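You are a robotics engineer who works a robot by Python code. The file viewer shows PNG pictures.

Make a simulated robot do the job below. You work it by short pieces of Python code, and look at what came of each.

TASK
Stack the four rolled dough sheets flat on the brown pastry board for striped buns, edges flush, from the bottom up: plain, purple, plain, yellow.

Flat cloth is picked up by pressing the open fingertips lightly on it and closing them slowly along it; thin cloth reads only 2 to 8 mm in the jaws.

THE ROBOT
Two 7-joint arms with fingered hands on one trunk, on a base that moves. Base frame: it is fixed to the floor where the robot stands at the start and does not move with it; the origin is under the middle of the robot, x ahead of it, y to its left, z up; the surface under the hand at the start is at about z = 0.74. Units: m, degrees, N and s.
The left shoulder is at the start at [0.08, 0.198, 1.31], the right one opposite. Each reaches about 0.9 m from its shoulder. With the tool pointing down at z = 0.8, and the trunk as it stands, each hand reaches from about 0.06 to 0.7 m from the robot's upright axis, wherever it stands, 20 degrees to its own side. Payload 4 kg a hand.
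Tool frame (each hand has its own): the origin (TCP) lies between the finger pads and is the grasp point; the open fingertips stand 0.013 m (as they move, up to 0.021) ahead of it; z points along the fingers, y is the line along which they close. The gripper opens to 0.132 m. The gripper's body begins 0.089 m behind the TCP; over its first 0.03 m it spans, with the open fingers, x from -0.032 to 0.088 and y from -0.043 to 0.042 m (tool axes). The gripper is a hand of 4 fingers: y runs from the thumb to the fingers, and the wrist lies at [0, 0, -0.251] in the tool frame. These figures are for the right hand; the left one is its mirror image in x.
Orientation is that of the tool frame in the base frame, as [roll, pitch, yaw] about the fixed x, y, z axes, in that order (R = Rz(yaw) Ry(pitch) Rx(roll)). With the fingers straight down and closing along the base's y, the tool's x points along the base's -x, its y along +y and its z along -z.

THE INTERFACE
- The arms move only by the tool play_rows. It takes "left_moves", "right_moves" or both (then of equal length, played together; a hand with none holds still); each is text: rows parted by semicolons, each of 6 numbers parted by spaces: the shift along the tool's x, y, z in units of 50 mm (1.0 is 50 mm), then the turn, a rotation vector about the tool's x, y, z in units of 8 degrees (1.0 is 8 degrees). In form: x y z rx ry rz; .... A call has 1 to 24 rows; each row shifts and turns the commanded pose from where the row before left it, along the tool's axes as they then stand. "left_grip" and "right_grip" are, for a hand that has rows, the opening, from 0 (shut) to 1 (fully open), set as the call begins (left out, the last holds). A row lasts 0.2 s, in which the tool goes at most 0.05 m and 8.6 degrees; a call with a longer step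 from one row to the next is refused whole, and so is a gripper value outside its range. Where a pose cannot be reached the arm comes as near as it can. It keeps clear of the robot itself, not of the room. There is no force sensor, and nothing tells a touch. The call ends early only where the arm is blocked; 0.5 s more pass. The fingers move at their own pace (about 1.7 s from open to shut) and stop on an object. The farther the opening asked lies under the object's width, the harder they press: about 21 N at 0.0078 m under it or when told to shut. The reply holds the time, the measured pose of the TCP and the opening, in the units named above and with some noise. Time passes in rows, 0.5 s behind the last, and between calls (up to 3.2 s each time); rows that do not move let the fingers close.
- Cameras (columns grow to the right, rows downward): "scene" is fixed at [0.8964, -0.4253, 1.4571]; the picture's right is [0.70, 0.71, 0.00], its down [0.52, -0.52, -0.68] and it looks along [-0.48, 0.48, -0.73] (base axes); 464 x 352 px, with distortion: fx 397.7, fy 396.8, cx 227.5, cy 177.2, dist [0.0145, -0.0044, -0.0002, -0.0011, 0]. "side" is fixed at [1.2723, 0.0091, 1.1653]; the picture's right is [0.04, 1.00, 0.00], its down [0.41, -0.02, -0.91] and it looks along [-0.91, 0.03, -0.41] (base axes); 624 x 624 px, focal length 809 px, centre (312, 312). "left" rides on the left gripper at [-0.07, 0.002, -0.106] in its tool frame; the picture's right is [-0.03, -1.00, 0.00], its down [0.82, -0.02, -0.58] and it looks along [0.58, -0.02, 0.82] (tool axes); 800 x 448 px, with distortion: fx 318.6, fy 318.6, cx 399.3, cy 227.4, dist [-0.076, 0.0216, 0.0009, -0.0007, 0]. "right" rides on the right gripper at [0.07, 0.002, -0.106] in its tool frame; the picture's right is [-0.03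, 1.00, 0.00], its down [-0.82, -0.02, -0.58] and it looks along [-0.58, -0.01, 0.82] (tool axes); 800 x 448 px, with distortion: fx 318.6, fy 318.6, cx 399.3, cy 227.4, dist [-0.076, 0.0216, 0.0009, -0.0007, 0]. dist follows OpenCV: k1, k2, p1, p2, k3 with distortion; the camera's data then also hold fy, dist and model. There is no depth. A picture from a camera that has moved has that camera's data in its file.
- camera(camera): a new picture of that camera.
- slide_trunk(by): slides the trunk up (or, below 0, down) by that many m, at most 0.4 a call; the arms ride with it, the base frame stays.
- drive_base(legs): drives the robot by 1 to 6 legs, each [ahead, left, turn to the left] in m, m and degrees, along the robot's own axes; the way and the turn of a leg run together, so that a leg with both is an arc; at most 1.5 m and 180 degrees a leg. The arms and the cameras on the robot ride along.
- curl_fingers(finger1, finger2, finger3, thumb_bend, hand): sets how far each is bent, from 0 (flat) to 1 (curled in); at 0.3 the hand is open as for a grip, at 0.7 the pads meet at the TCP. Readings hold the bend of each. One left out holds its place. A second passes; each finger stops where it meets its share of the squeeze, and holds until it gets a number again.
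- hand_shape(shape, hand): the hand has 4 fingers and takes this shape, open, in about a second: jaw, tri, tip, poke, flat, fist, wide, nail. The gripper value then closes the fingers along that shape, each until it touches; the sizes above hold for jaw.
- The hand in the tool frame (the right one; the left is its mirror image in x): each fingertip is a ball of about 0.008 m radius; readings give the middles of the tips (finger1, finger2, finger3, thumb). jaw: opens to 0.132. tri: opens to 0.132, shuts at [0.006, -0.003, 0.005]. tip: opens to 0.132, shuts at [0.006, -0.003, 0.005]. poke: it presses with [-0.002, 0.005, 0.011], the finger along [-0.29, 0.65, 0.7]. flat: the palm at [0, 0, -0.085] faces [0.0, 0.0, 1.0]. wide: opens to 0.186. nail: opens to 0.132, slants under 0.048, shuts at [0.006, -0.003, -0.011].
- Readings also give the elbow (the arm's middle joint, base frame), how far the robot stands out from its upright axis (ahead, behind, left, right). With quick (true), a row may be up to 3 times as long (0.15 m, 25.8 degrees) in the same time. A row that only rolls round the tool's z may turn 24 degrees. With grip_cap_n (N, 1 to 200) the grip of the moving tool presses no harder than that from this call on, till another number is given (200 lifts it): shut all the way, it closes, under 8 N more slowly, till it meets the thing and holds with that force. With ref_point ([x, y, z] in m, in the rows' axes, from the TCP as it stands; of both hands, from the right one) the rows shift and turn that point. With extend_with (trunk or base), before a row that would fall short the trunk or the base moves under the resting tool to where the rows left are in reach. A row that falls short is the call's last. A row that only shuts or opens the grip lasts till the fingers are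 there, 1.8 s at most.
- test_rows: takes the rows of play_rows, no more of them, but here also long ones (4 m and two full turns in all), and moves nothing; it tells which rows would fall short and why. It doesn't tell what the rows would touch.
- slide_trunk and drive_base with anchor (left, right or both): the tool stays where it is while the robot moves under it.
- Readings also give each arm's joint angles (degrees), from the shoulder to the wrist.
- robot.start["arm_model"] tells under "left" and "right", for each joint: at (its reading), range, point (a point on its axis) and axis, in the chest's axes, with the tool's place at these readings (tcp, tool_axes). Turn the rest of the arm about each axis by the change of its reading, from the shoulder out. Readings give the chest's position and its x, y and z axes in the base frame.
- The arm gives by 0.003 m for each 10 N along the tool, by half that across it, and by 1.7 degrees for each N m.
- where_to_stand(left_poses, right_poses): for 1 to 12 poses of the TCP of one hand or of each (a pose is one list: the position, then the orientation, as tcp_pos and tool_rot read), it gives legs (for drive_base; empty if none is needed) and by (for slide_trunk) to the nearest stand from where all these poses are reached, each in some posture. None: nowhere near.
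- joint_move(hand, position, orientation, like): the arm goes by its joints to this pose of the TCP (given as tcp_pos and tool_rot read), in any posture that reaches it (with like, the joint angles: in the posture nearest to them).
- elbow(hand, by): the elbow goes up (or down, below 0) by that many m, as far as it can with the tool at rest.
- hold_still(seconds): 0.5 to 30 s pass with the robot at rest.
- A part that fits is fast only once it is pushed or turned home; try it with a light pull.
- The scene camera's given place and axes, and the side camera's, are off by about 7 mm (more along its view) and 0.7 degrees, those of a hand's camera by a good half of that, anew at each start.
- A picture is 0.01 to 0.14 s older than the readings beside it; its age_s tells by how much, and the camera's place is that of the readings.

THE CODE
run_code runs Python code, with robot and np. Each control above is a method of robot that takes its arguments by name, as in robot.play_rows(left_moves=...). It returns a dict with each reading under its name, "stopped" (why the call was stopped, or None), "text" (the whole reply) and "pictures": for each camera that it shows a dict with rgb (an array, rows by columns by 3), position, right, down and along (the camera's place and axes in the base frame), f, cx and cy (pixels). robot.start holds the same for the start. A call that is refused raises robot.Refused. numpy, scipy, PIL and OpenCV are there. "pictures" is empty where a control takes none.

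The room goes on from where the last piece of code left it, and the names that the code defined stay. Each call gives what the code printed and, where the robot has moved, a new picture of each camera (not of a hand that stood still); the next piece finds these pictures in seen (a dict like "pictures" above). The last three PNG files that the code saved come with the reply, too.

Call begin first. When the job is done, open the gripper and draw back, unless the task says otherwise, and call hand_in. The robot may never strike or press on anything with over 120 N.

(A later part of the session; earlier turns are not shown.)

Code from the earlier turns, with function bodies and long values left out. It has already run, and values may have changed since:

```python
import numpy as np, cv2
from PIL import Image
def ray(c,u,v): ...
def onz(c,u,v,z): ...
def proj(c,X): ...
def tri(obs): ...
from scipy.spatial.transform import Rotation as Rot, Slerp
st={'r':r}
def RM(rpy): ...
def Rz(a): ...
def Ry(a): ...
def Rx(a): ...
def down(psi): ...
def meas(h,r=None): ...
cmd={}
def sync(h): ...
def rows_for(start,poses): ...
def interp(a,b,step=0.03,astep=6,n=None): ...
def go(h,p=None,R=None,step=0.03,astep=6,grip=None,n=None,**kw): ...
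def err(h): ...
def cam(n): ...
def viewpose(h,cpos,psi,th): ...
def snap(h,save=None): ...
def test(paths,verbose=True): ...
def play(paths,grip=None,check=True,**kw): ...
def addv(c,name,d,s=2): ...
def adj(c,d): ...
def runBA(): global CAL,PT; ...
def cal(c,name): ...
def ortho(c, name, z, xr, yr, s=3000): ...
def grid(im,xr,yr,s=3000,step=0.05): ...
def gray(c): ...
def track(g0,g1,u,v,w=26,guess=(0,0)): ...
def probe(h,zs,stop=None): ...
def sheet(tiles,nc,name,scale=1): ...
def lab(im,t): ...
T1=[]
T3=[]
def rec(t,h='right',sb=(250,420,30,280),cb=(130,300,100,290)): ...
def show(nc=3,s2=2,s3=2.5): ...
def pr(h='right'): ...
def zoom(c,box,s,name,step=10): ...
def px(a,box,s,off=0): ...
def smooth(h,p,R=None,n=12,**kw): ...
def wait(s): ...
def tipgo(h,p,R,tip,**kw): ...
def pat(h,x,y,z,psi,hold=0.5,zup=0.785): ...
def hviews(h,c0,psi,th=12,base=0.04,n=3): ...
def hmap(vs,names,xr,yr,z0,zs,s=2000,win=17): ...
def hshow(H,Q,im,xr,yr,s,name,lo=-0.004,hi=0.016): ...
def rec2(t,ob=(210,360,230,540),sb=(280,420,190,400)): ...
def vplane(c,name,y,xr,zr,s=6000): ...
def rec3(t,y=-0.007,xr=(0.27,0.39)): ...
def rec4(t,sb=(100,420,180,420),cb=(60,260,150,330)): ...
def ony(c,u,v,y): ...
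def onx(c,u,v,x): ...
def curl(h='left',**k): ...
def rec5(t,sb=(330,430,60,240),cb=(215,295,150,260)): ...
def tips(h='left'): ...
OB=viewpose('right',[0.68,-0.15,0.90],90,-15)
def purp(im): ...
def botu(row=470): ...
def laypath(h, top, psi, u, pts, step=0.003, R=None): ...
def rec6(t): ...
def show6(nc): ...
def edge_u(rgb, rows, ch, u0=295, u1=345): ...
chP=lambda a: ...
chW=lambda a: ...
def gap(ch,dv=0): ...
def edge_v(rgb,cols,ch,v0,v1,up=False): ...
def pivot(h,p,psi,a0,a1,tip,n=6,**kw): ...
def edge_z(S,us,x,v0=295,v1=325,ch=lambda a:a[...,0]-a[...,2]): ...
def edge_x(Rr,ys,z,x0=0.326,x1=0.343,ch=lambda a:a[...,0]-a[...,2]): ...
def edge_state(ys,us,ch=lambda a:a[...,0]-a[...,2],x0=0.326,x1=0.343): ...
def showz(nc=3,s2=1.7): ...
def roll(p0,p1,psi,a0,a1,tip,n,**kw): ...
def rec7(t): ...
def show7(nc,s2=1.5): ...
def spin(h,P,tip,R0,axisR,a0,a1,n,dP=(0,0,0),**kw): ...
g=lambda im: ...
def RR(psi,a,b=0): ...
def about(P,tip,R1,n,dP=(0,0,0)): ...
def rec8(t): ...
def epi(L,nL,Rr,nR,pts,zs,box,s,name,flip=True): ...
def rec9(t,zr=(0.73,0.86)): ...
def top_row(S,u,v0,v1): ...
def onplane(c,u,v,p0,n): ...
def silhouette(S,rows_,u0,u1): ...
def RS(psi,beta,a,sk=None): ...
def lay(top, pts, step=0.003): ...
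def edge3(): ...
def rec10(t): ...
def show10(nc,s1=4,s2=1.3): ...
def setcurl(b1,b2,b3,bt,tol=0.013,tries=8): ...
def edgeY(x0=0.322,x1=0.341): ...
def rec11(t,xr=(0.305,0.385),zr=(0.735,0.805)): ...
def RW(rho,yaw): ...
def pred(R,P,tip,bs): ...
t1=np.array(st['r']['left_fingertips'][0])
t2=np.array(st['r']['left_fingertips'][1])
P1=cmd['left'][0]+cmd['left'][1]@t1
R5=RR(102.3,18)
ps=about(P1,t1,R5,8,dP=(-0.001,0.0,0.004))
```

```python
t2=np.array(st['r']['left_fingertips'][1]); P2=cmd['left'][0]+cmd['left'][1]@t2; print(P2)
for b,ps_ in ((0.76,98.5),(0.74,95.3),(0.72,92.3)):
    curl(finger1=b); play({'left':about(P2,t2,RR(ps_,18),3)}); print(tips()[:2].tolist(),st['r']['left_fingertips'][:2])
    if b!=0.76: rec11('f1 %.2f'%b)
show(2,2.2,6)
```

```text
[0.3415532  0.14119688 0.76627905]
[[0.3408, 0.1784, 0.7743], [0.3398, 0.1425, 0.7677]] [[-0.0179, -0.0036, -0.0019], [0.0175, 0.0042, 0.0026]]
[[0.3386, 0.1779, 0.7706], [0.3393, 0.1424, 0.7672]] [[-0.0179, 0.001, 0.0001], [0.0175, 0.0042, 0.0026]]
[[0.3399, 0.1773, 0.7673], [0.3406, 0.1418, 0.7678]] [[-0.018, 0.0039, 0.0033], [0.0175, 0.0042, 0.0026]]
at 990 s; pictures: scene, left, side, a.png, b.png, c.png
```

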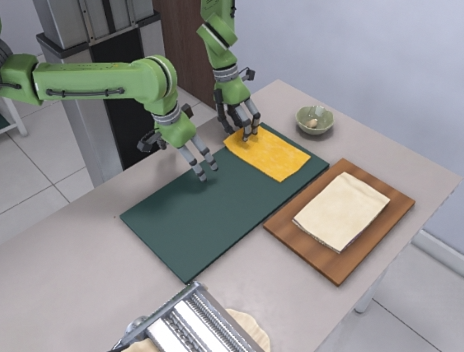

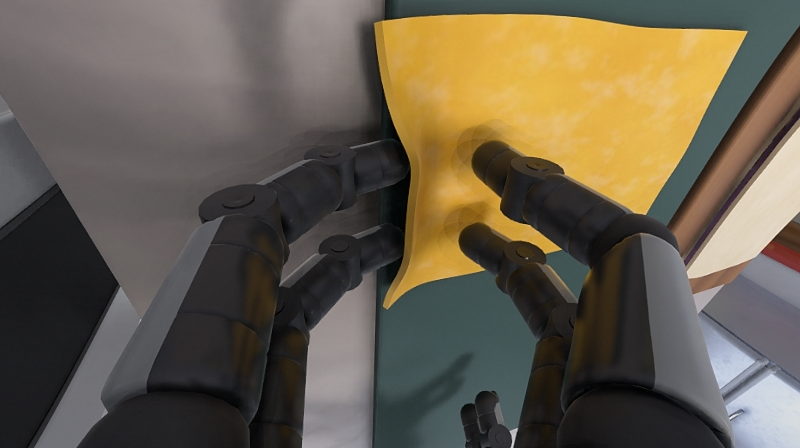

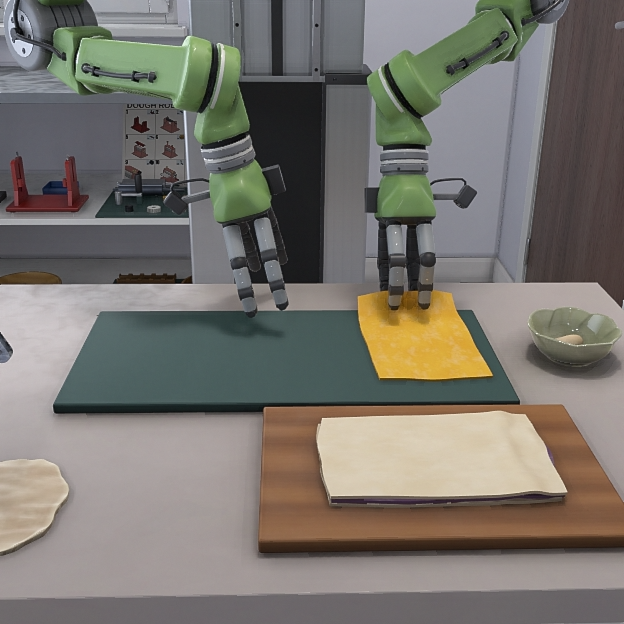

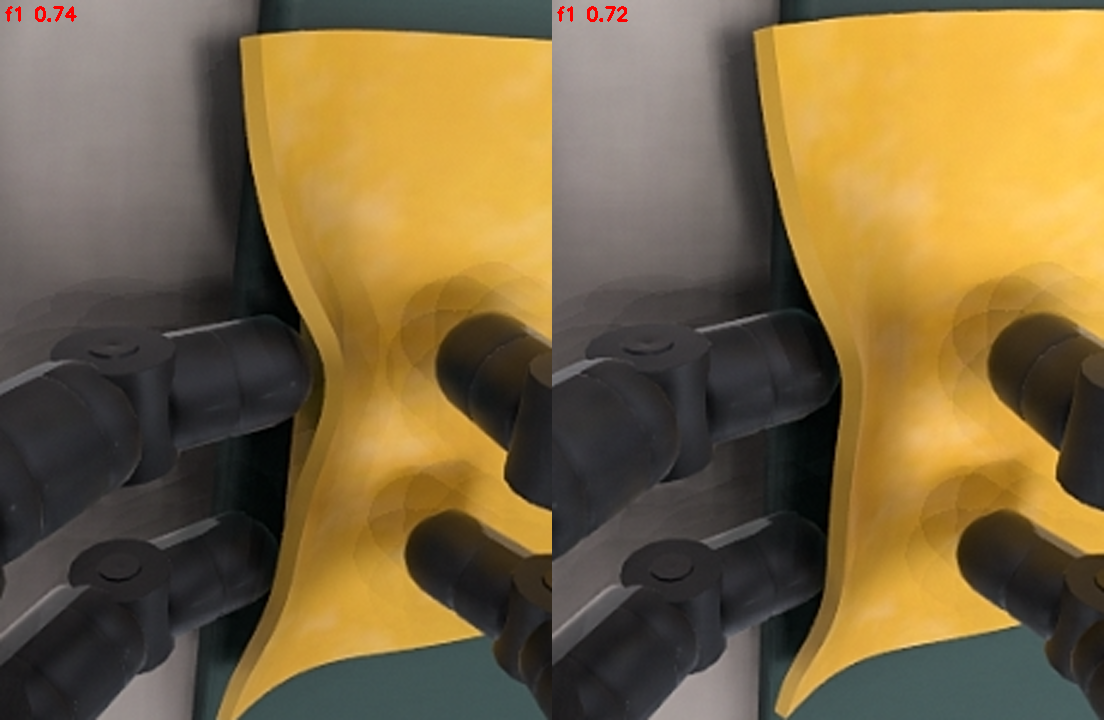

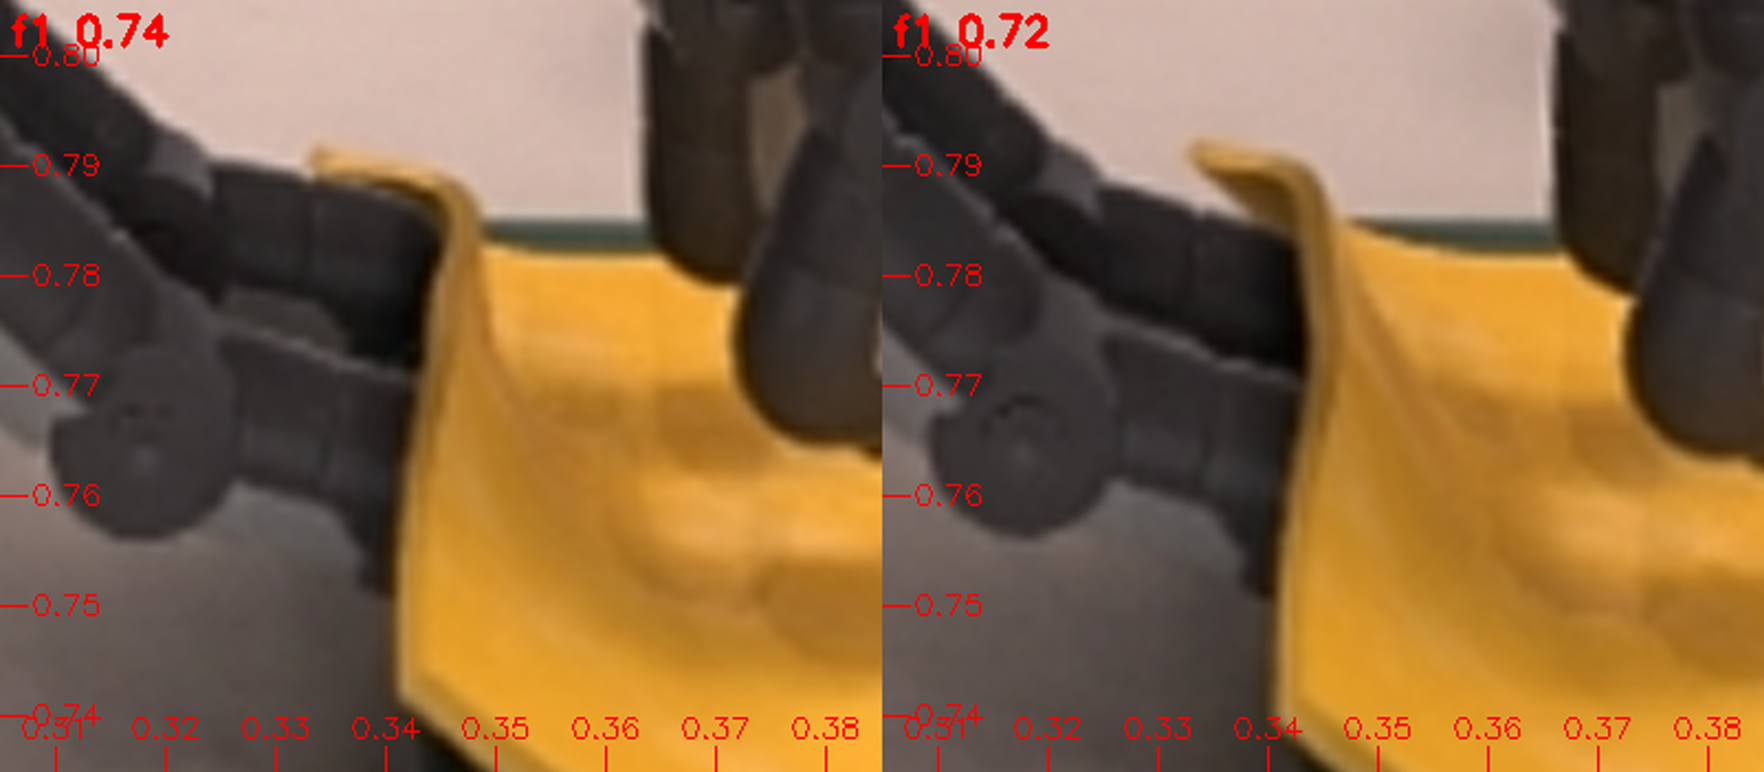

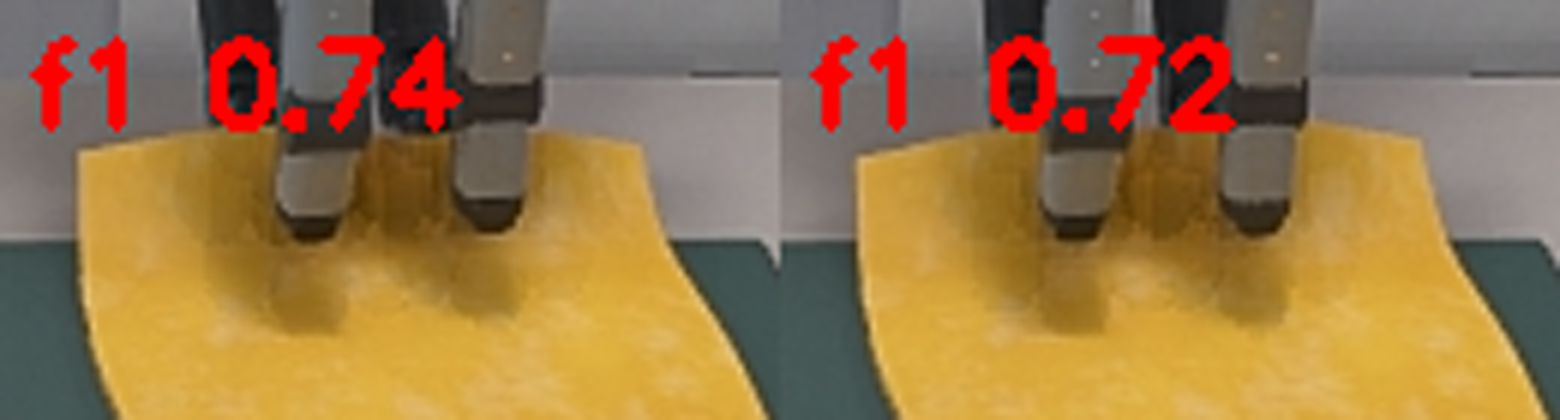

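```python
go('left',cmd['left'][0]+[0.002,0,0.0005],n=2)
curl(finger1=0.705,finger2=0.705); wait(0.5)
go('left',cmd['left'][0]+[0.0025,0,0.0005],n=2); print(tips(),st['r']['left_fingertips'])
for b in (0.565,0.59,0.615,0.64,0.66):
    curl(finger3=b,thumb_bend=b)
wait(0.6); rec11('.66'); print(tips(),st['r']['left_bend'],st['r']['left_fingertips'])
for b in (0.68,0.695):
    curl(finger3=b,thumb_bend=b)
wait(0.6); rec11('.695'); print(tips(),st['r']['left_bend'],st['r']['left_fingertips'])
show(2,2.2,6)
```

```text
[[0.3418 0.1785 0.7645]
 [0.3433 0.1432 0.7644]
 [0.3832 0.1449 0.7776]
 [0.3815 0.1808 0.7776]] [[-0.0175, 0.0079, 0.0049], [0.0178, 0.0076, 0.0051], [0.0175, -0.0344, 0.0048], [-0.0185, -0.034, 0.0046]]
[[0.3417 0.1786 0.7646]
 [0.3432 0.1433 0.7645]
 [0.3646 0.1435 0.7717]
 [0.3628 0.18   0.7707]] [0.7, 0.7, 0.66, 0.66] [[-0.0175, 0.0079, 0.0049], [0.0178, 0.0076, 0.0051], [0.0183, -0.0149, 0.0048], [-0.0182, -0.0141, 0.0056]]
[[0.3417 0.1786 0.7646]
 [0.3432 0.1433 0.7645]
 [0.3604 0.1439 0.7699]
 [0.3597 0.1798 0.7691]] [0.7, 0.7, 0.69, 0.69] [[-0.0175, 0.0079, 0.0049], [0.0178, 0.0076, 0.0051], [0.0178, -0.0104, 0.0053], [-0.0181, -0.0106, 0.0061]]
at 1001 s; pictures: scene, left, side, a.png, b.png, c.png
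```

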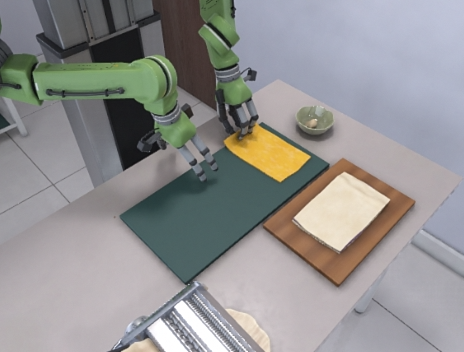

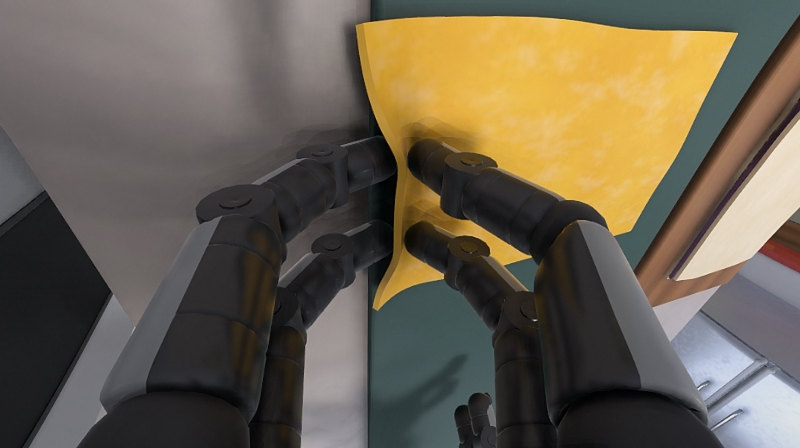

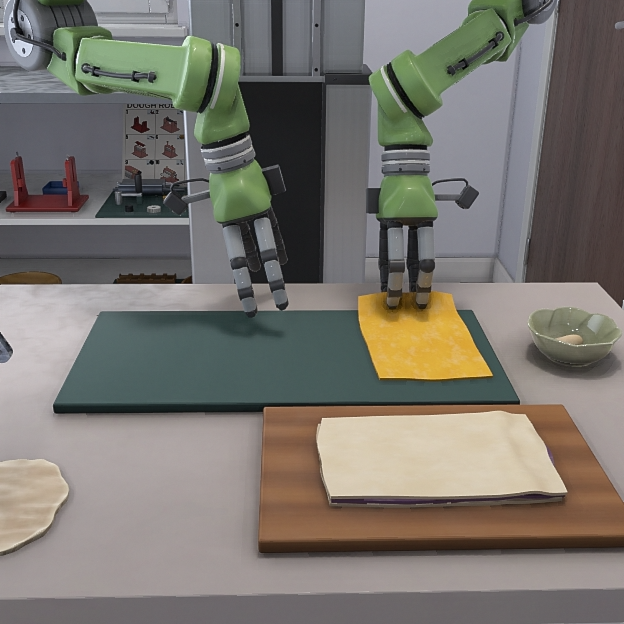

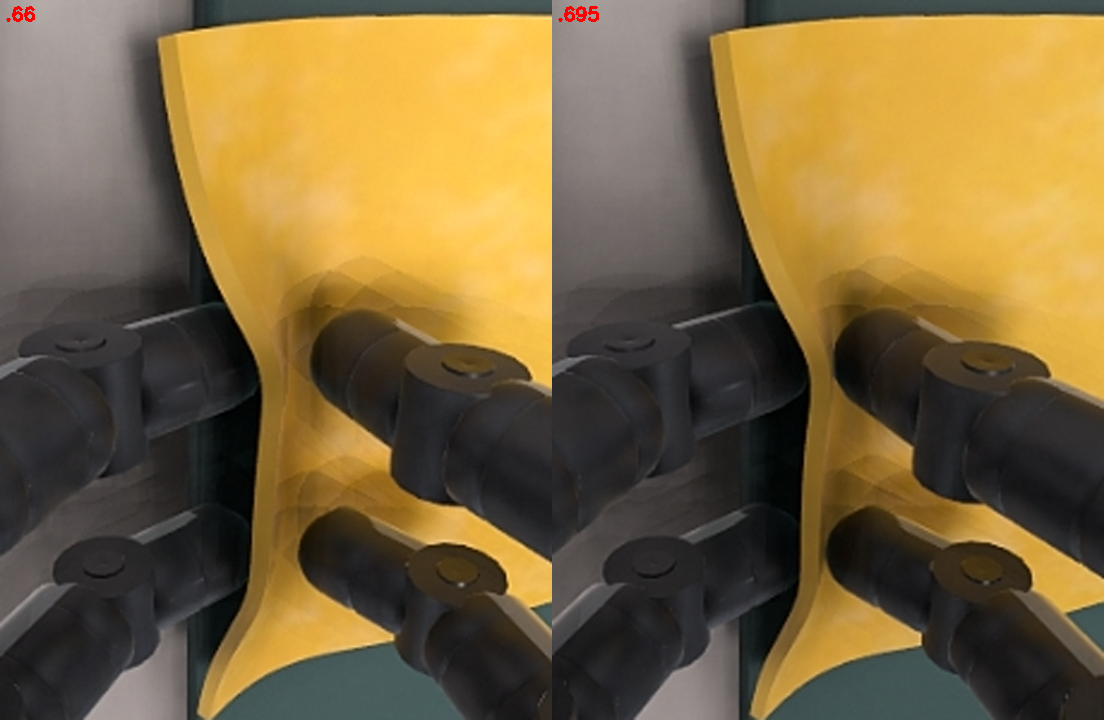

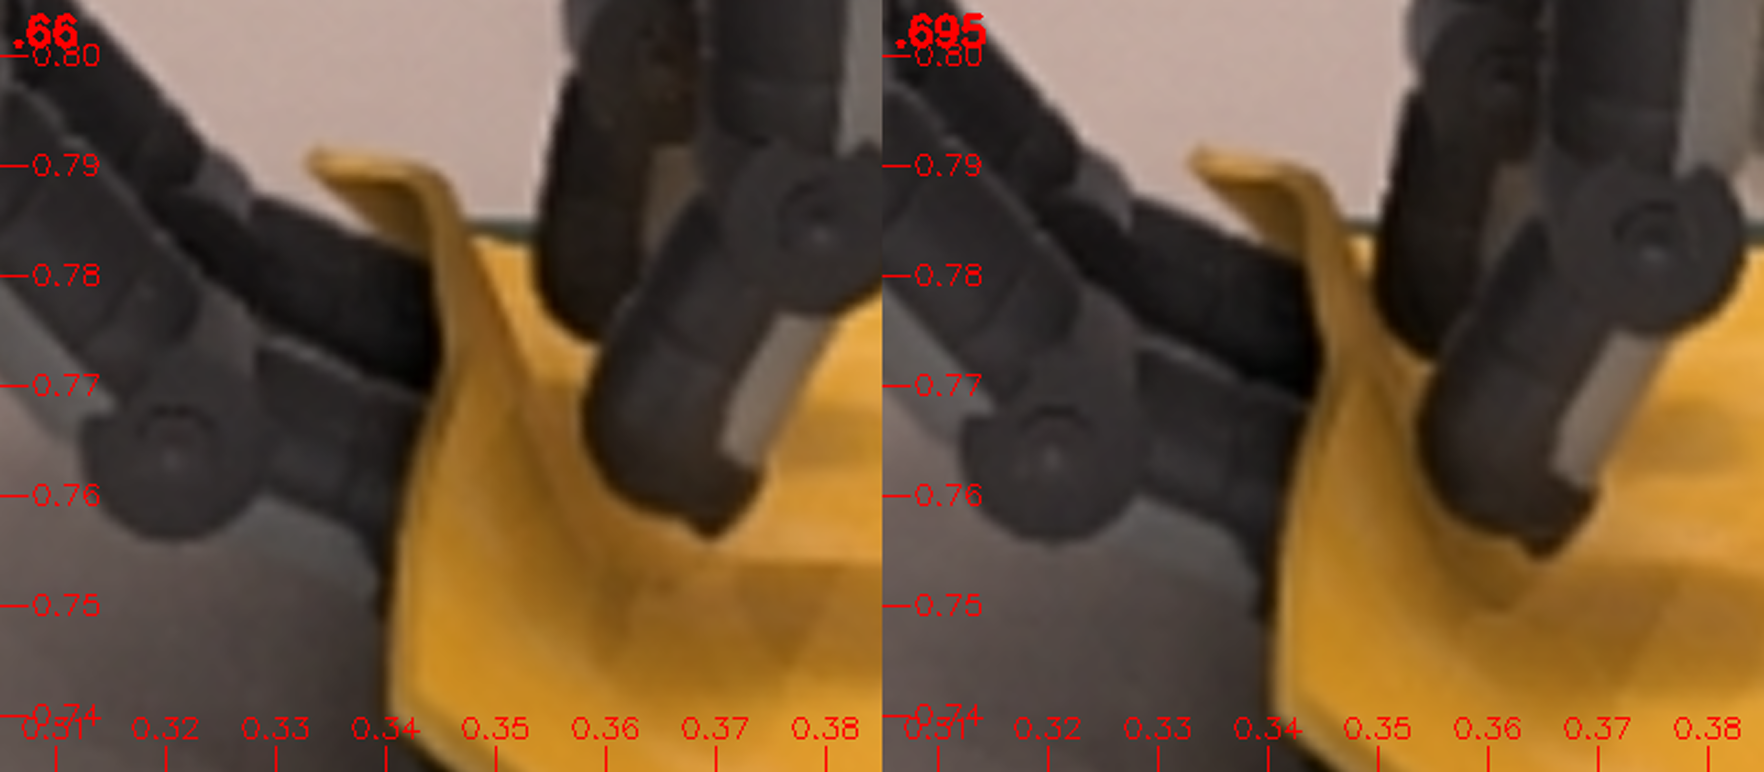

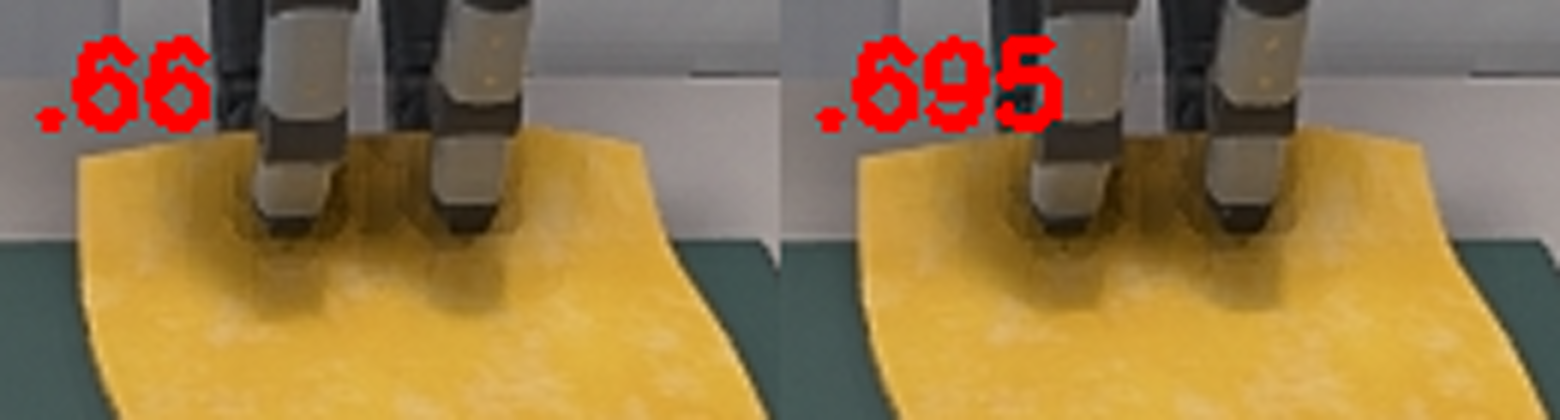

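```python
curl(finger3=0.725,thumb_bend=0.725,finger1=0.72,finger2=0.72); wait(1.0)
print(st['r']['left_bend'],st['r']['left_fingertips']); pr('left'); rec11('pinch',(0.32,0.42),(0.74,0.84))
def peel(pts,step=0.004):
    ps=[]; a0=cmd['left']
    for h,d,a in pts:
        x=0.534-d; b=(np.array([x,0.161+(x-0.35)*0.04,0.754+h]),RR(92.3,a)); ps+=interp(a0,b,step,astep=2); a0=b
    return play({'left':ps})
peel([(0.028,0.1795,18),(0.048,0.163,14)],0.003); wait(0.5); rec11('h48',(0.32,0.42),(0.74,0.84)); print(st['r']['left_bend'],st['r']['left_fingertips'])
show(2,1.8,6)
```

```text
[0.7, 0.7, 0.69, 0.7] [[-0.018, 0.0091, 0.0052], [0.0178, 0.0076, 0.0051], [0.0178, -0.0104, 0.0053], [-0.018, -0.0091, 0.0048]]
[0.3485 0.1588 0.771 ] 0.0022 [-0.2  2.5  0.6] [[0.0091, 0.0076, -0.0104, -0.0091], [0.0052, 0.0051, 0.0053, 0.0048]]
[0.69, 0.7, 0.69, 0.7] [[-0.0182, 0.0088, 0.0054], [0.0178, 0.0076, 0.0051], [0.0178, -0.0104, 0.0053], [-0.0175, -0.0074, 0.0049]]
at 1006 s; pictures: scene, left, side, a.png, b.png, c.png
```

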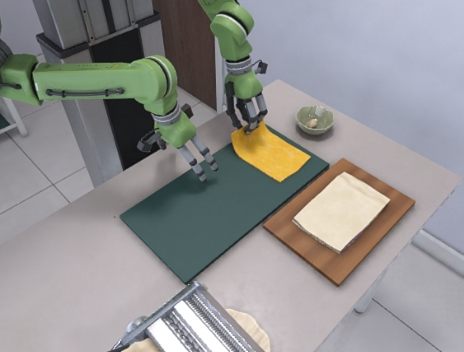

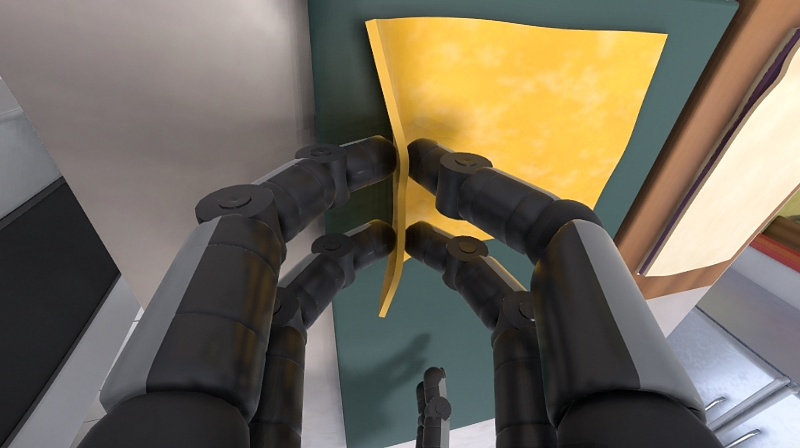

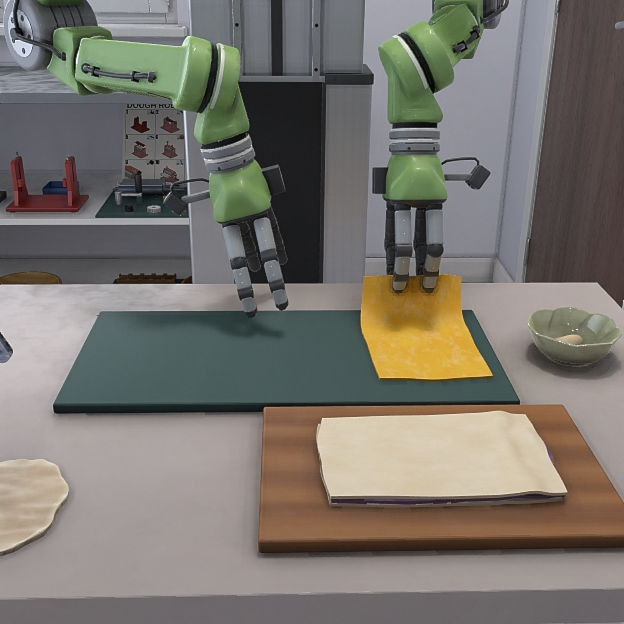

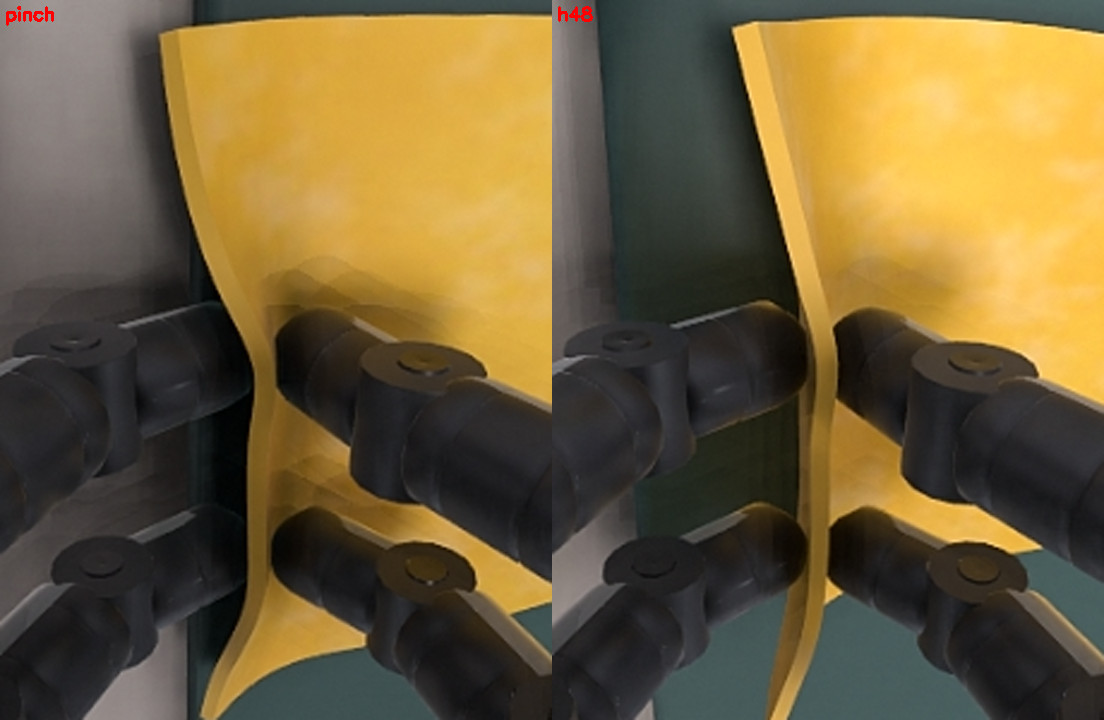

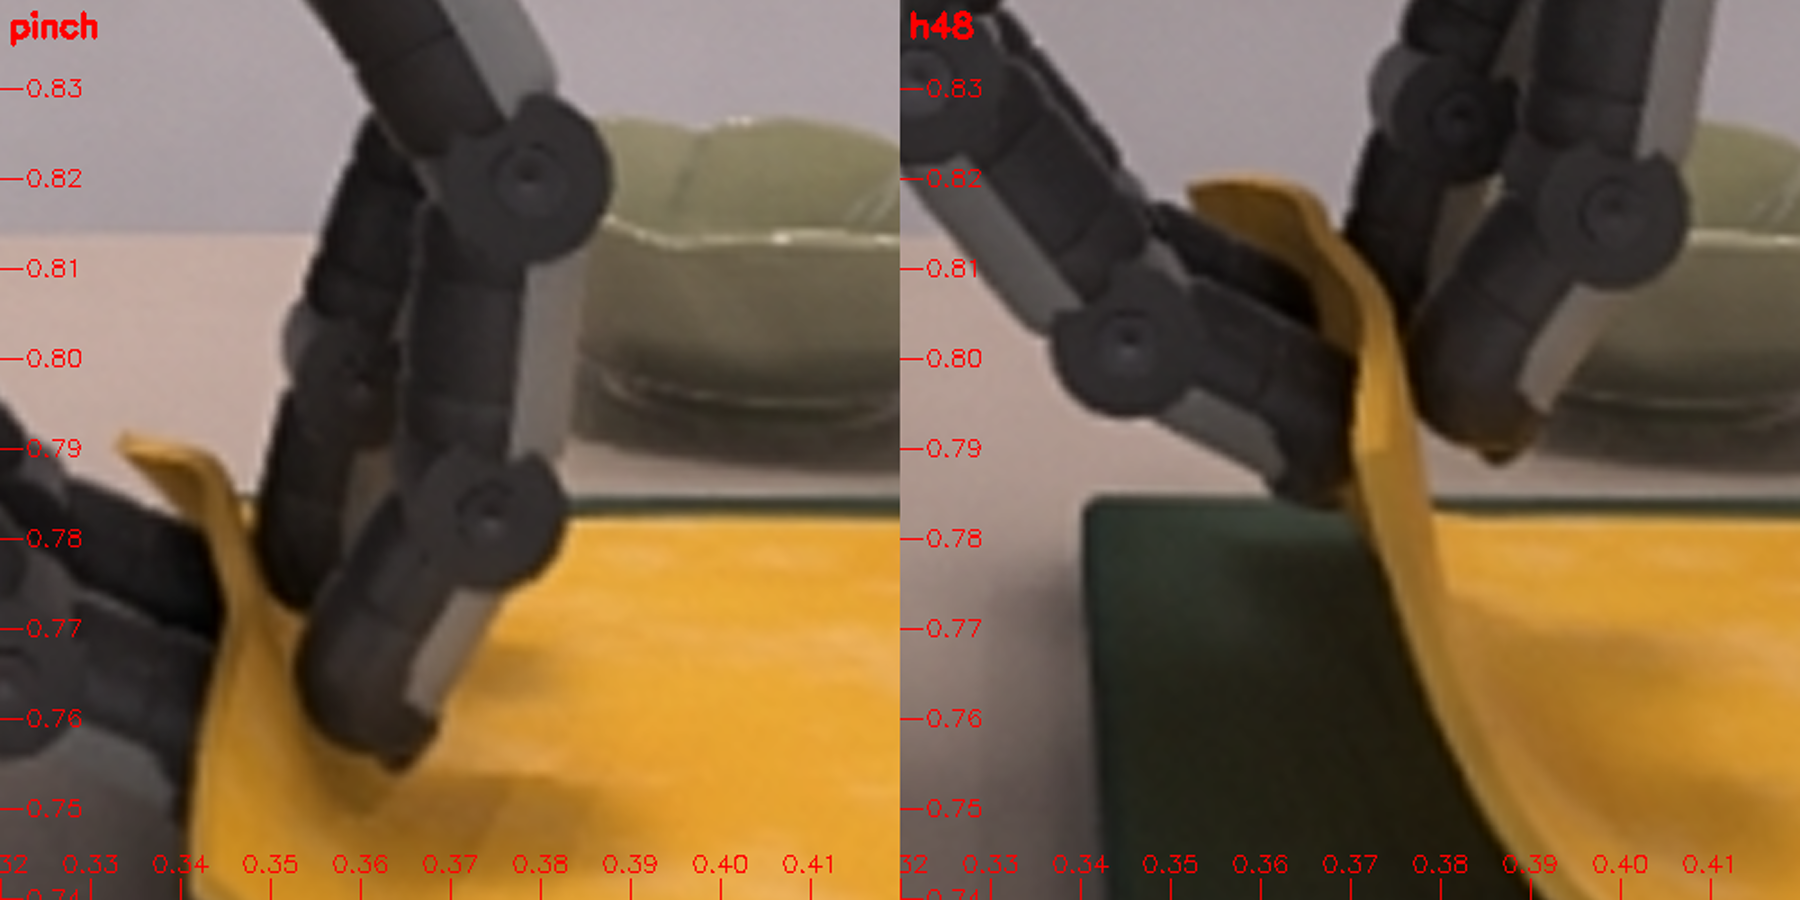

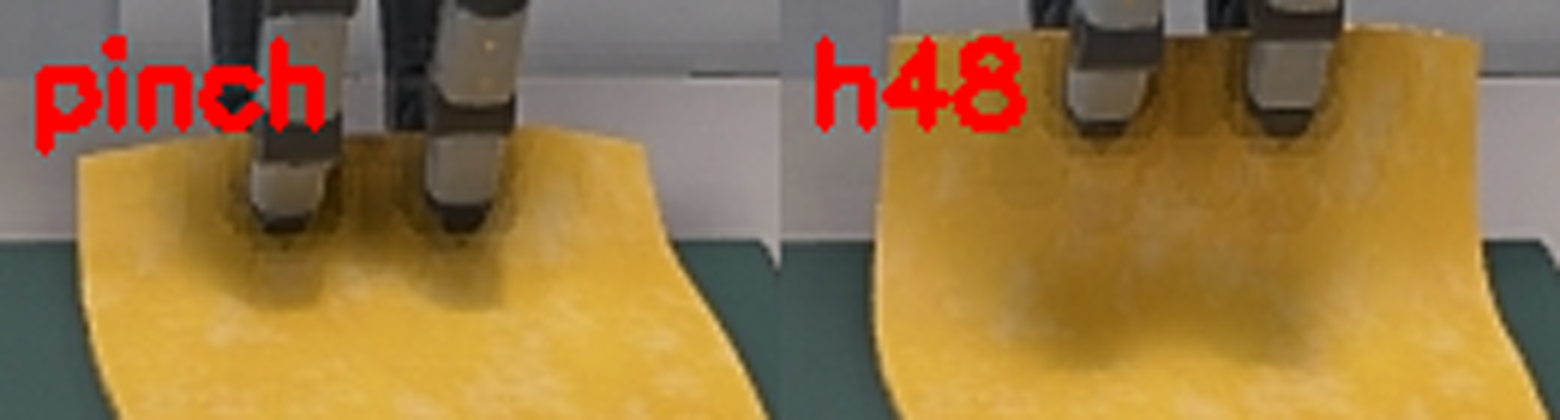

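```python
def flap(t):
    S=cam('side'); p,R=meas('left'); u,v=proj(cal(S,'side'),p)[0]
    M=np.float32([[6,0,-6*(u-75)],[0,6,-6*(v-30)]])
    T3.append(lab(cv2.warpAffine(np.ascontiguousarray(S['rgb']),M,(900,420),flags=cv2.INTER_CUBIC),t))
    T1.append(lab(cv2.resize(cam('left')['rgb'][10:330,300:500],None,fx=2,fy=2,interpolation=cv2.INTER_CUBIC),t))
flap('h48')
peel([(0.08,0.131,8),(0.12,0.091,4)],0.005); wait(0.5); flap('h120'); print(st['r']['left_bend'],st['r']['left_fingertips'])
peel([(0.16,0.051,0)],0.005); wait(1); flap('h160'); print(st['r']['left_bend'],st['r']['left_fingertips'])
wait(3); flap('h160+3s')
sheet(T1,4,'a.png'); sheet(T3,2,'c.png'); T1.clear(); T3.clear()
```

```text
[0.69, 0.7, 0.69, 0.7] [[-0.0182, 0.0088, 0.0054], [0.0184, 0.0088, 0.0058], [0.0184, -0.0095, 0.0048], [-0.0175, -0.0074, 0.0049]]
[0.69, 0.69, 0.69, 0.7] [[-0.0182, 0.0088, 0.0054], [0.0184, 0.0088, 0.0058], [0.0184, -0.0095, 0.0048], [-0.0175, -0.0074, 0.0049]]
at 1019 s; pictures: scene, left, side, a.png, c.png
```

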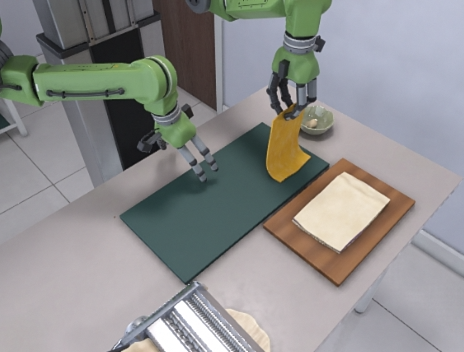

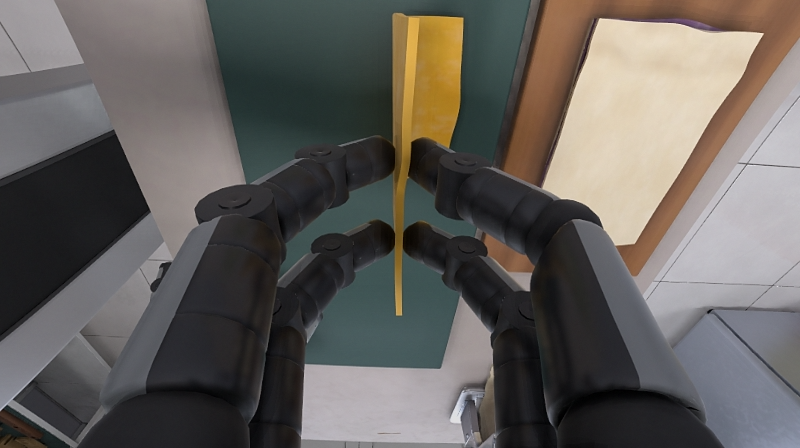

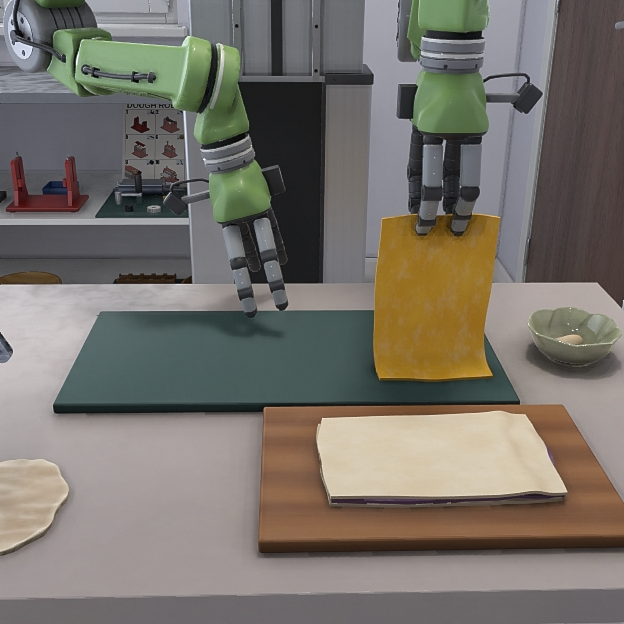

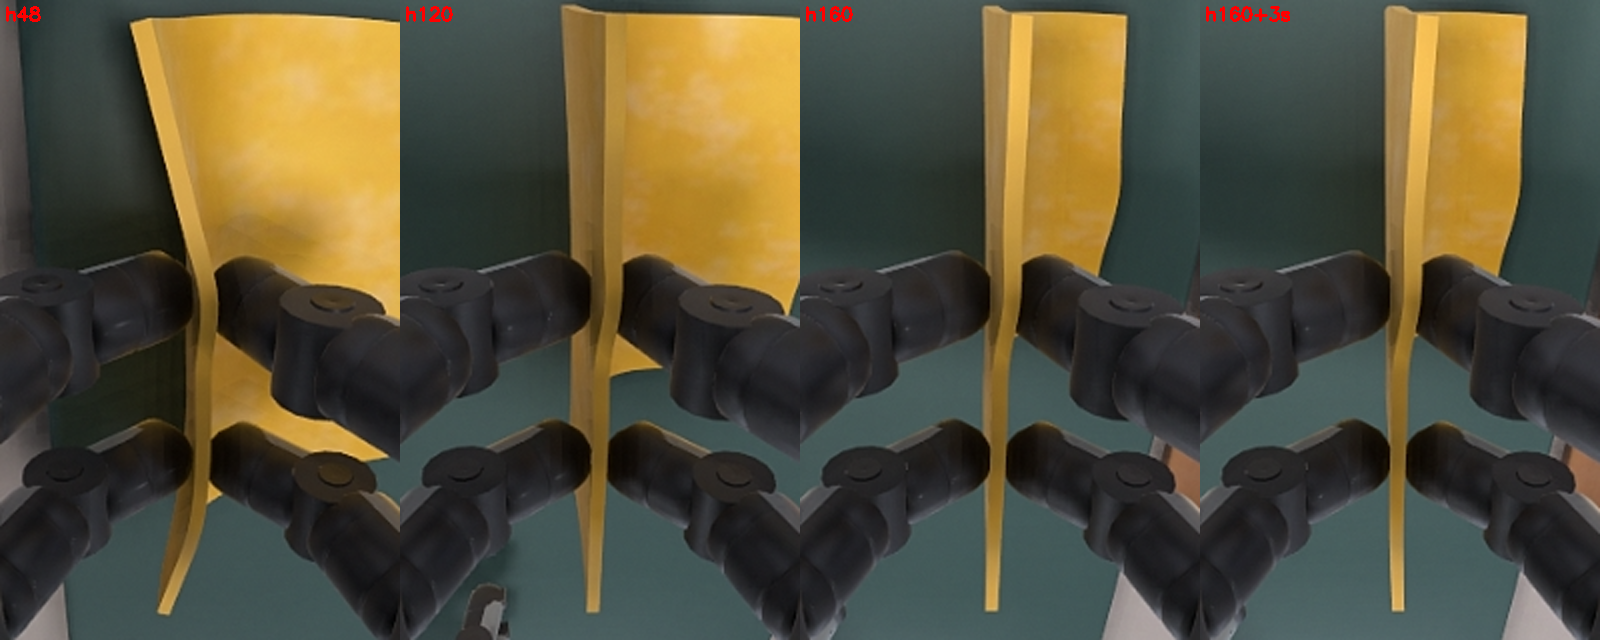

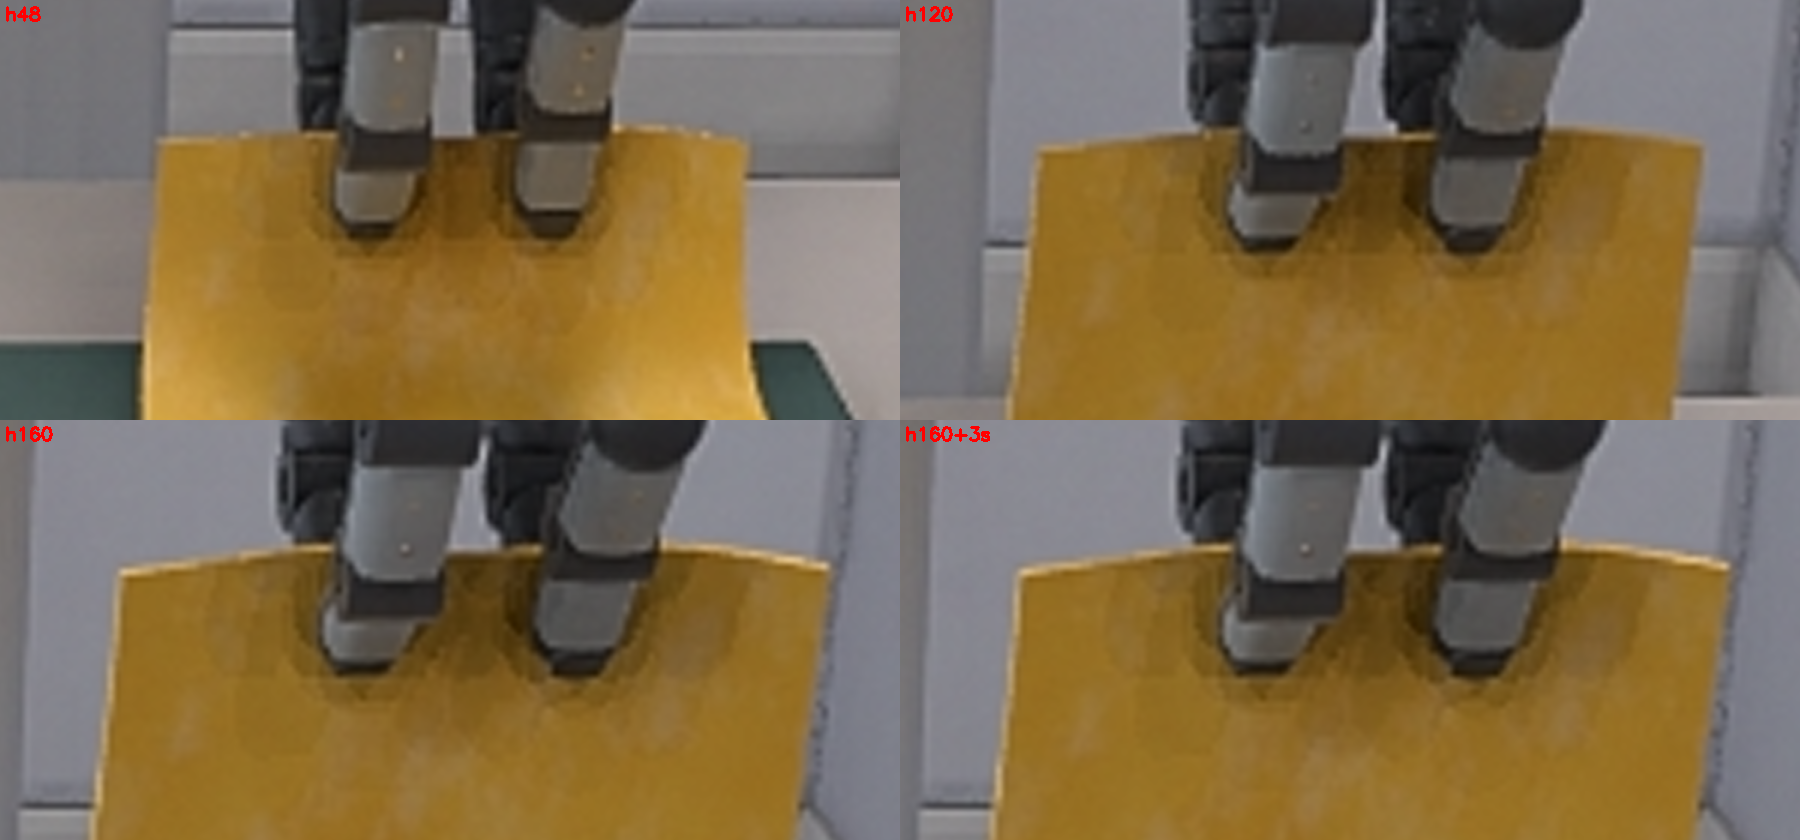

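```python
peel([(0.19,0.024,0),(0.205,0.016,0),(0.226,0.014,0)],0.004); wait(3)
S=cam('side'); p,R=meas('left'); print(p,cmd['left'][0]); print(st['r']['left_bend'],st['r']['left_fingertips'])
def tplane(c,name,p,R,xr=(-0.08,0.08),zr=(-0.02,0.225),s=4000,y=0):
    xs=np.arange(xr[0],xr[1],1/s); zs_=np.arange(zr[0],zr[1],1/s)
    Zz,X=np.meshgrid(zs_,xs,indexing='ij'); P=p+(R@np.stack([-X,np.full_like(X,y),Zz],-1).reshape(-1,3).T).T
    uv=proj(cal(c,name),P).astype(np.float32).reshape(*X.shape,2)
    im=cv2.remap(np.ascontiguousarray(c['rgb']),uv[...,0],uv[...,1],cv2.INTER_CUBIC)
    raw=im.copy()
    for x in np.arange(np.ceil(xr[0]*50)/50,xr[1],0.02):
        u=int((x-xr[0])*s); cv2.line(im,(u,im.shape[0]-12),(u,im.shape[0]),(255,0,0),1); cv2.putText(im,'%.2f'%x,(u-16,im.shape[0]-16),0,0.45,(255,0,0),1)
    for z in np.arange(np.ceil(zr[0]*100)/100,zr[1],0.01):
        v=int((z-zr[0])*s); cv2.line(im,(0,v),(12,v),(255,0,0),1); cv2.putText(im,'%.2f'%z,(14,v+4),0,0.45,(255,0,0),1)
    return im,raw,xs,zs_
im,raw,xs,zs_=tplane(S,'side',cmd['left'][0],cmd['left'][1])
Image.fromarray(im).save('a.png')
m=(raw[...,0].astype(float)-raw[...,2])>55
for z in (0.0,0.02,0.05,0.08,0.11,0.14,0.17,0.185):
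    i=np.argmin(abs(zs_-z)); j=np.where(m[i])[0]; print(z,xs[j[0]].round(4),xs[j[-1]].round(4),((xs[j[0]]+xs[j[-1]])/2).round(4))
for x in (-0.055,-0.04,-0.02,0,0.02,0.04,0.055):
    j=np.argmin(abs(xs-x)); i=np.where(m[:,j])[0]; print(x,zs_[i[0]].round(4),zs_[i[-1]].round(4))
```

```text
[0.5203 0.1672 0.9785] [0.52   0.1678 0.98  ]
[0.69, 0.69, 0.69, 0.7] [[-0.0182, 0.0088, 0.0054], [0.0184, 0.0088, 0.0058], [0.0184, -0.0095, 0.0048], [-0.0175, -0.0074, 0.0049]]
0.0 -0.059 0.0648 0.0029
0.02 -0.06 0.064 0.002
0.05 -0.062 0.0635 0.0008
0.08 -0.0625 0.0633 0.0004
0.11 -0.0617 0.0613 -0.0002
0.14 -0.0622 0.0608 -0.0007
0.17 -0.062 0.0605 -0.0007
0.185 -0.0617 0.06 -0.0009
-0.055 -0.006 0.1898
-0.04 -0.0075 0.191
-0.02 0.0133 0.1938
0 -0.002 0.1963
0.02 0.015 0.1948
0.04 -0.0082 0.1938
0.055 -0.0065 0.1925
at 1027 s; pictures: scene, left, side, a.png
```

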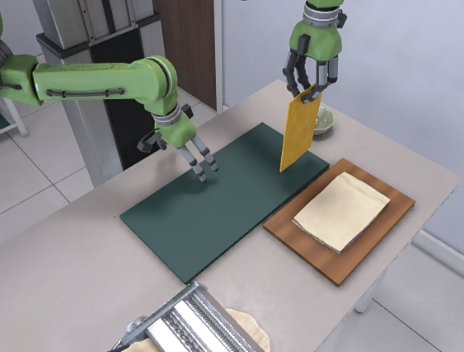

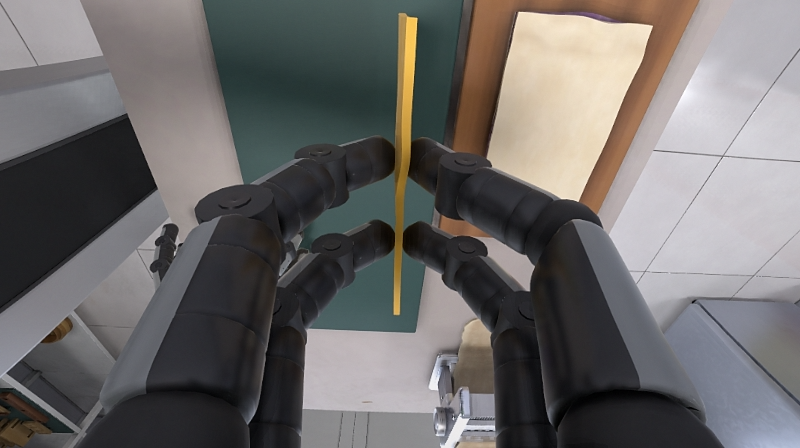

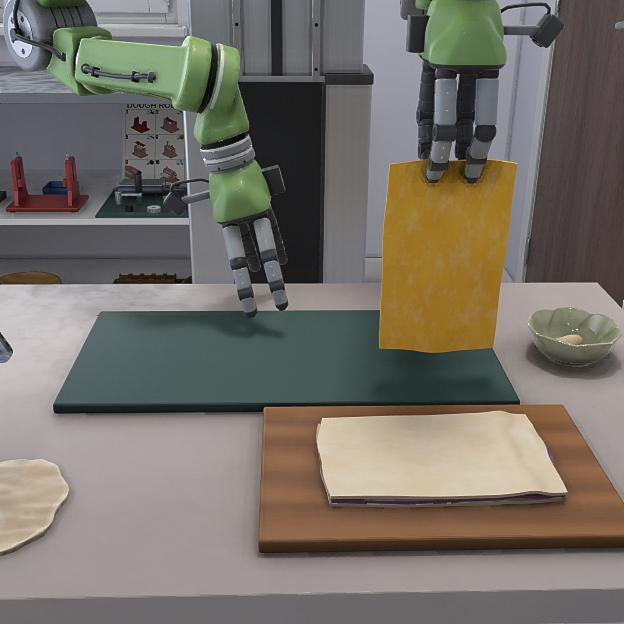

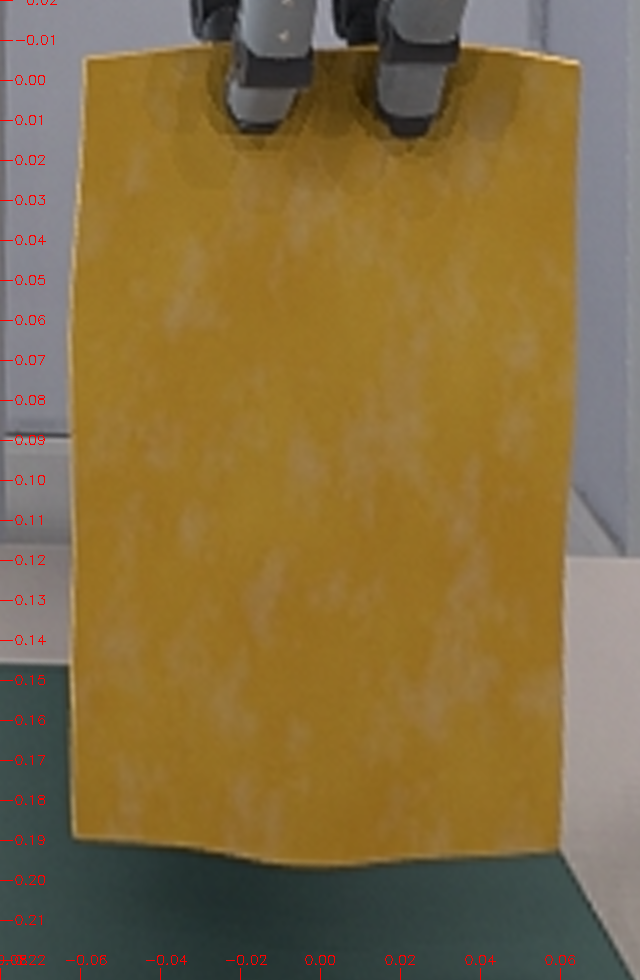

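```python
SK=-1.2
print('OB',OB[0].round(4),Rot.from_matrix(OB[1]).as_euler('xyz',degrees=True).round(1)); print('right now',cmd['right'][0].round(4),Rot.from_matrix(cmd['right'][1]).as_euler('xyz',degrees=True).round(1))
smooth('left',[0.60,0.07,0.99],RS(45,0,0),n=22); smooth('left',[0.678,0.0335,0.985],RS(0,0,0),n=22); pr('left')
```

```text
OB [ 0.682  -0.055   0.8157] [-180.   15.  -90.]
right now [ 0.337  -0.015   0.7877] [-180.   15.  -90.]
[0.678  0.0335 0.985 ] 0.0021 [-0.6 -1.5  0.6] [[0.0088, 0.0088, -0.0095, -0.0089], [0.0054, 0.0058, 0.0048, 0.0048]]
at 1038 s; pictures: scene, left, side
```

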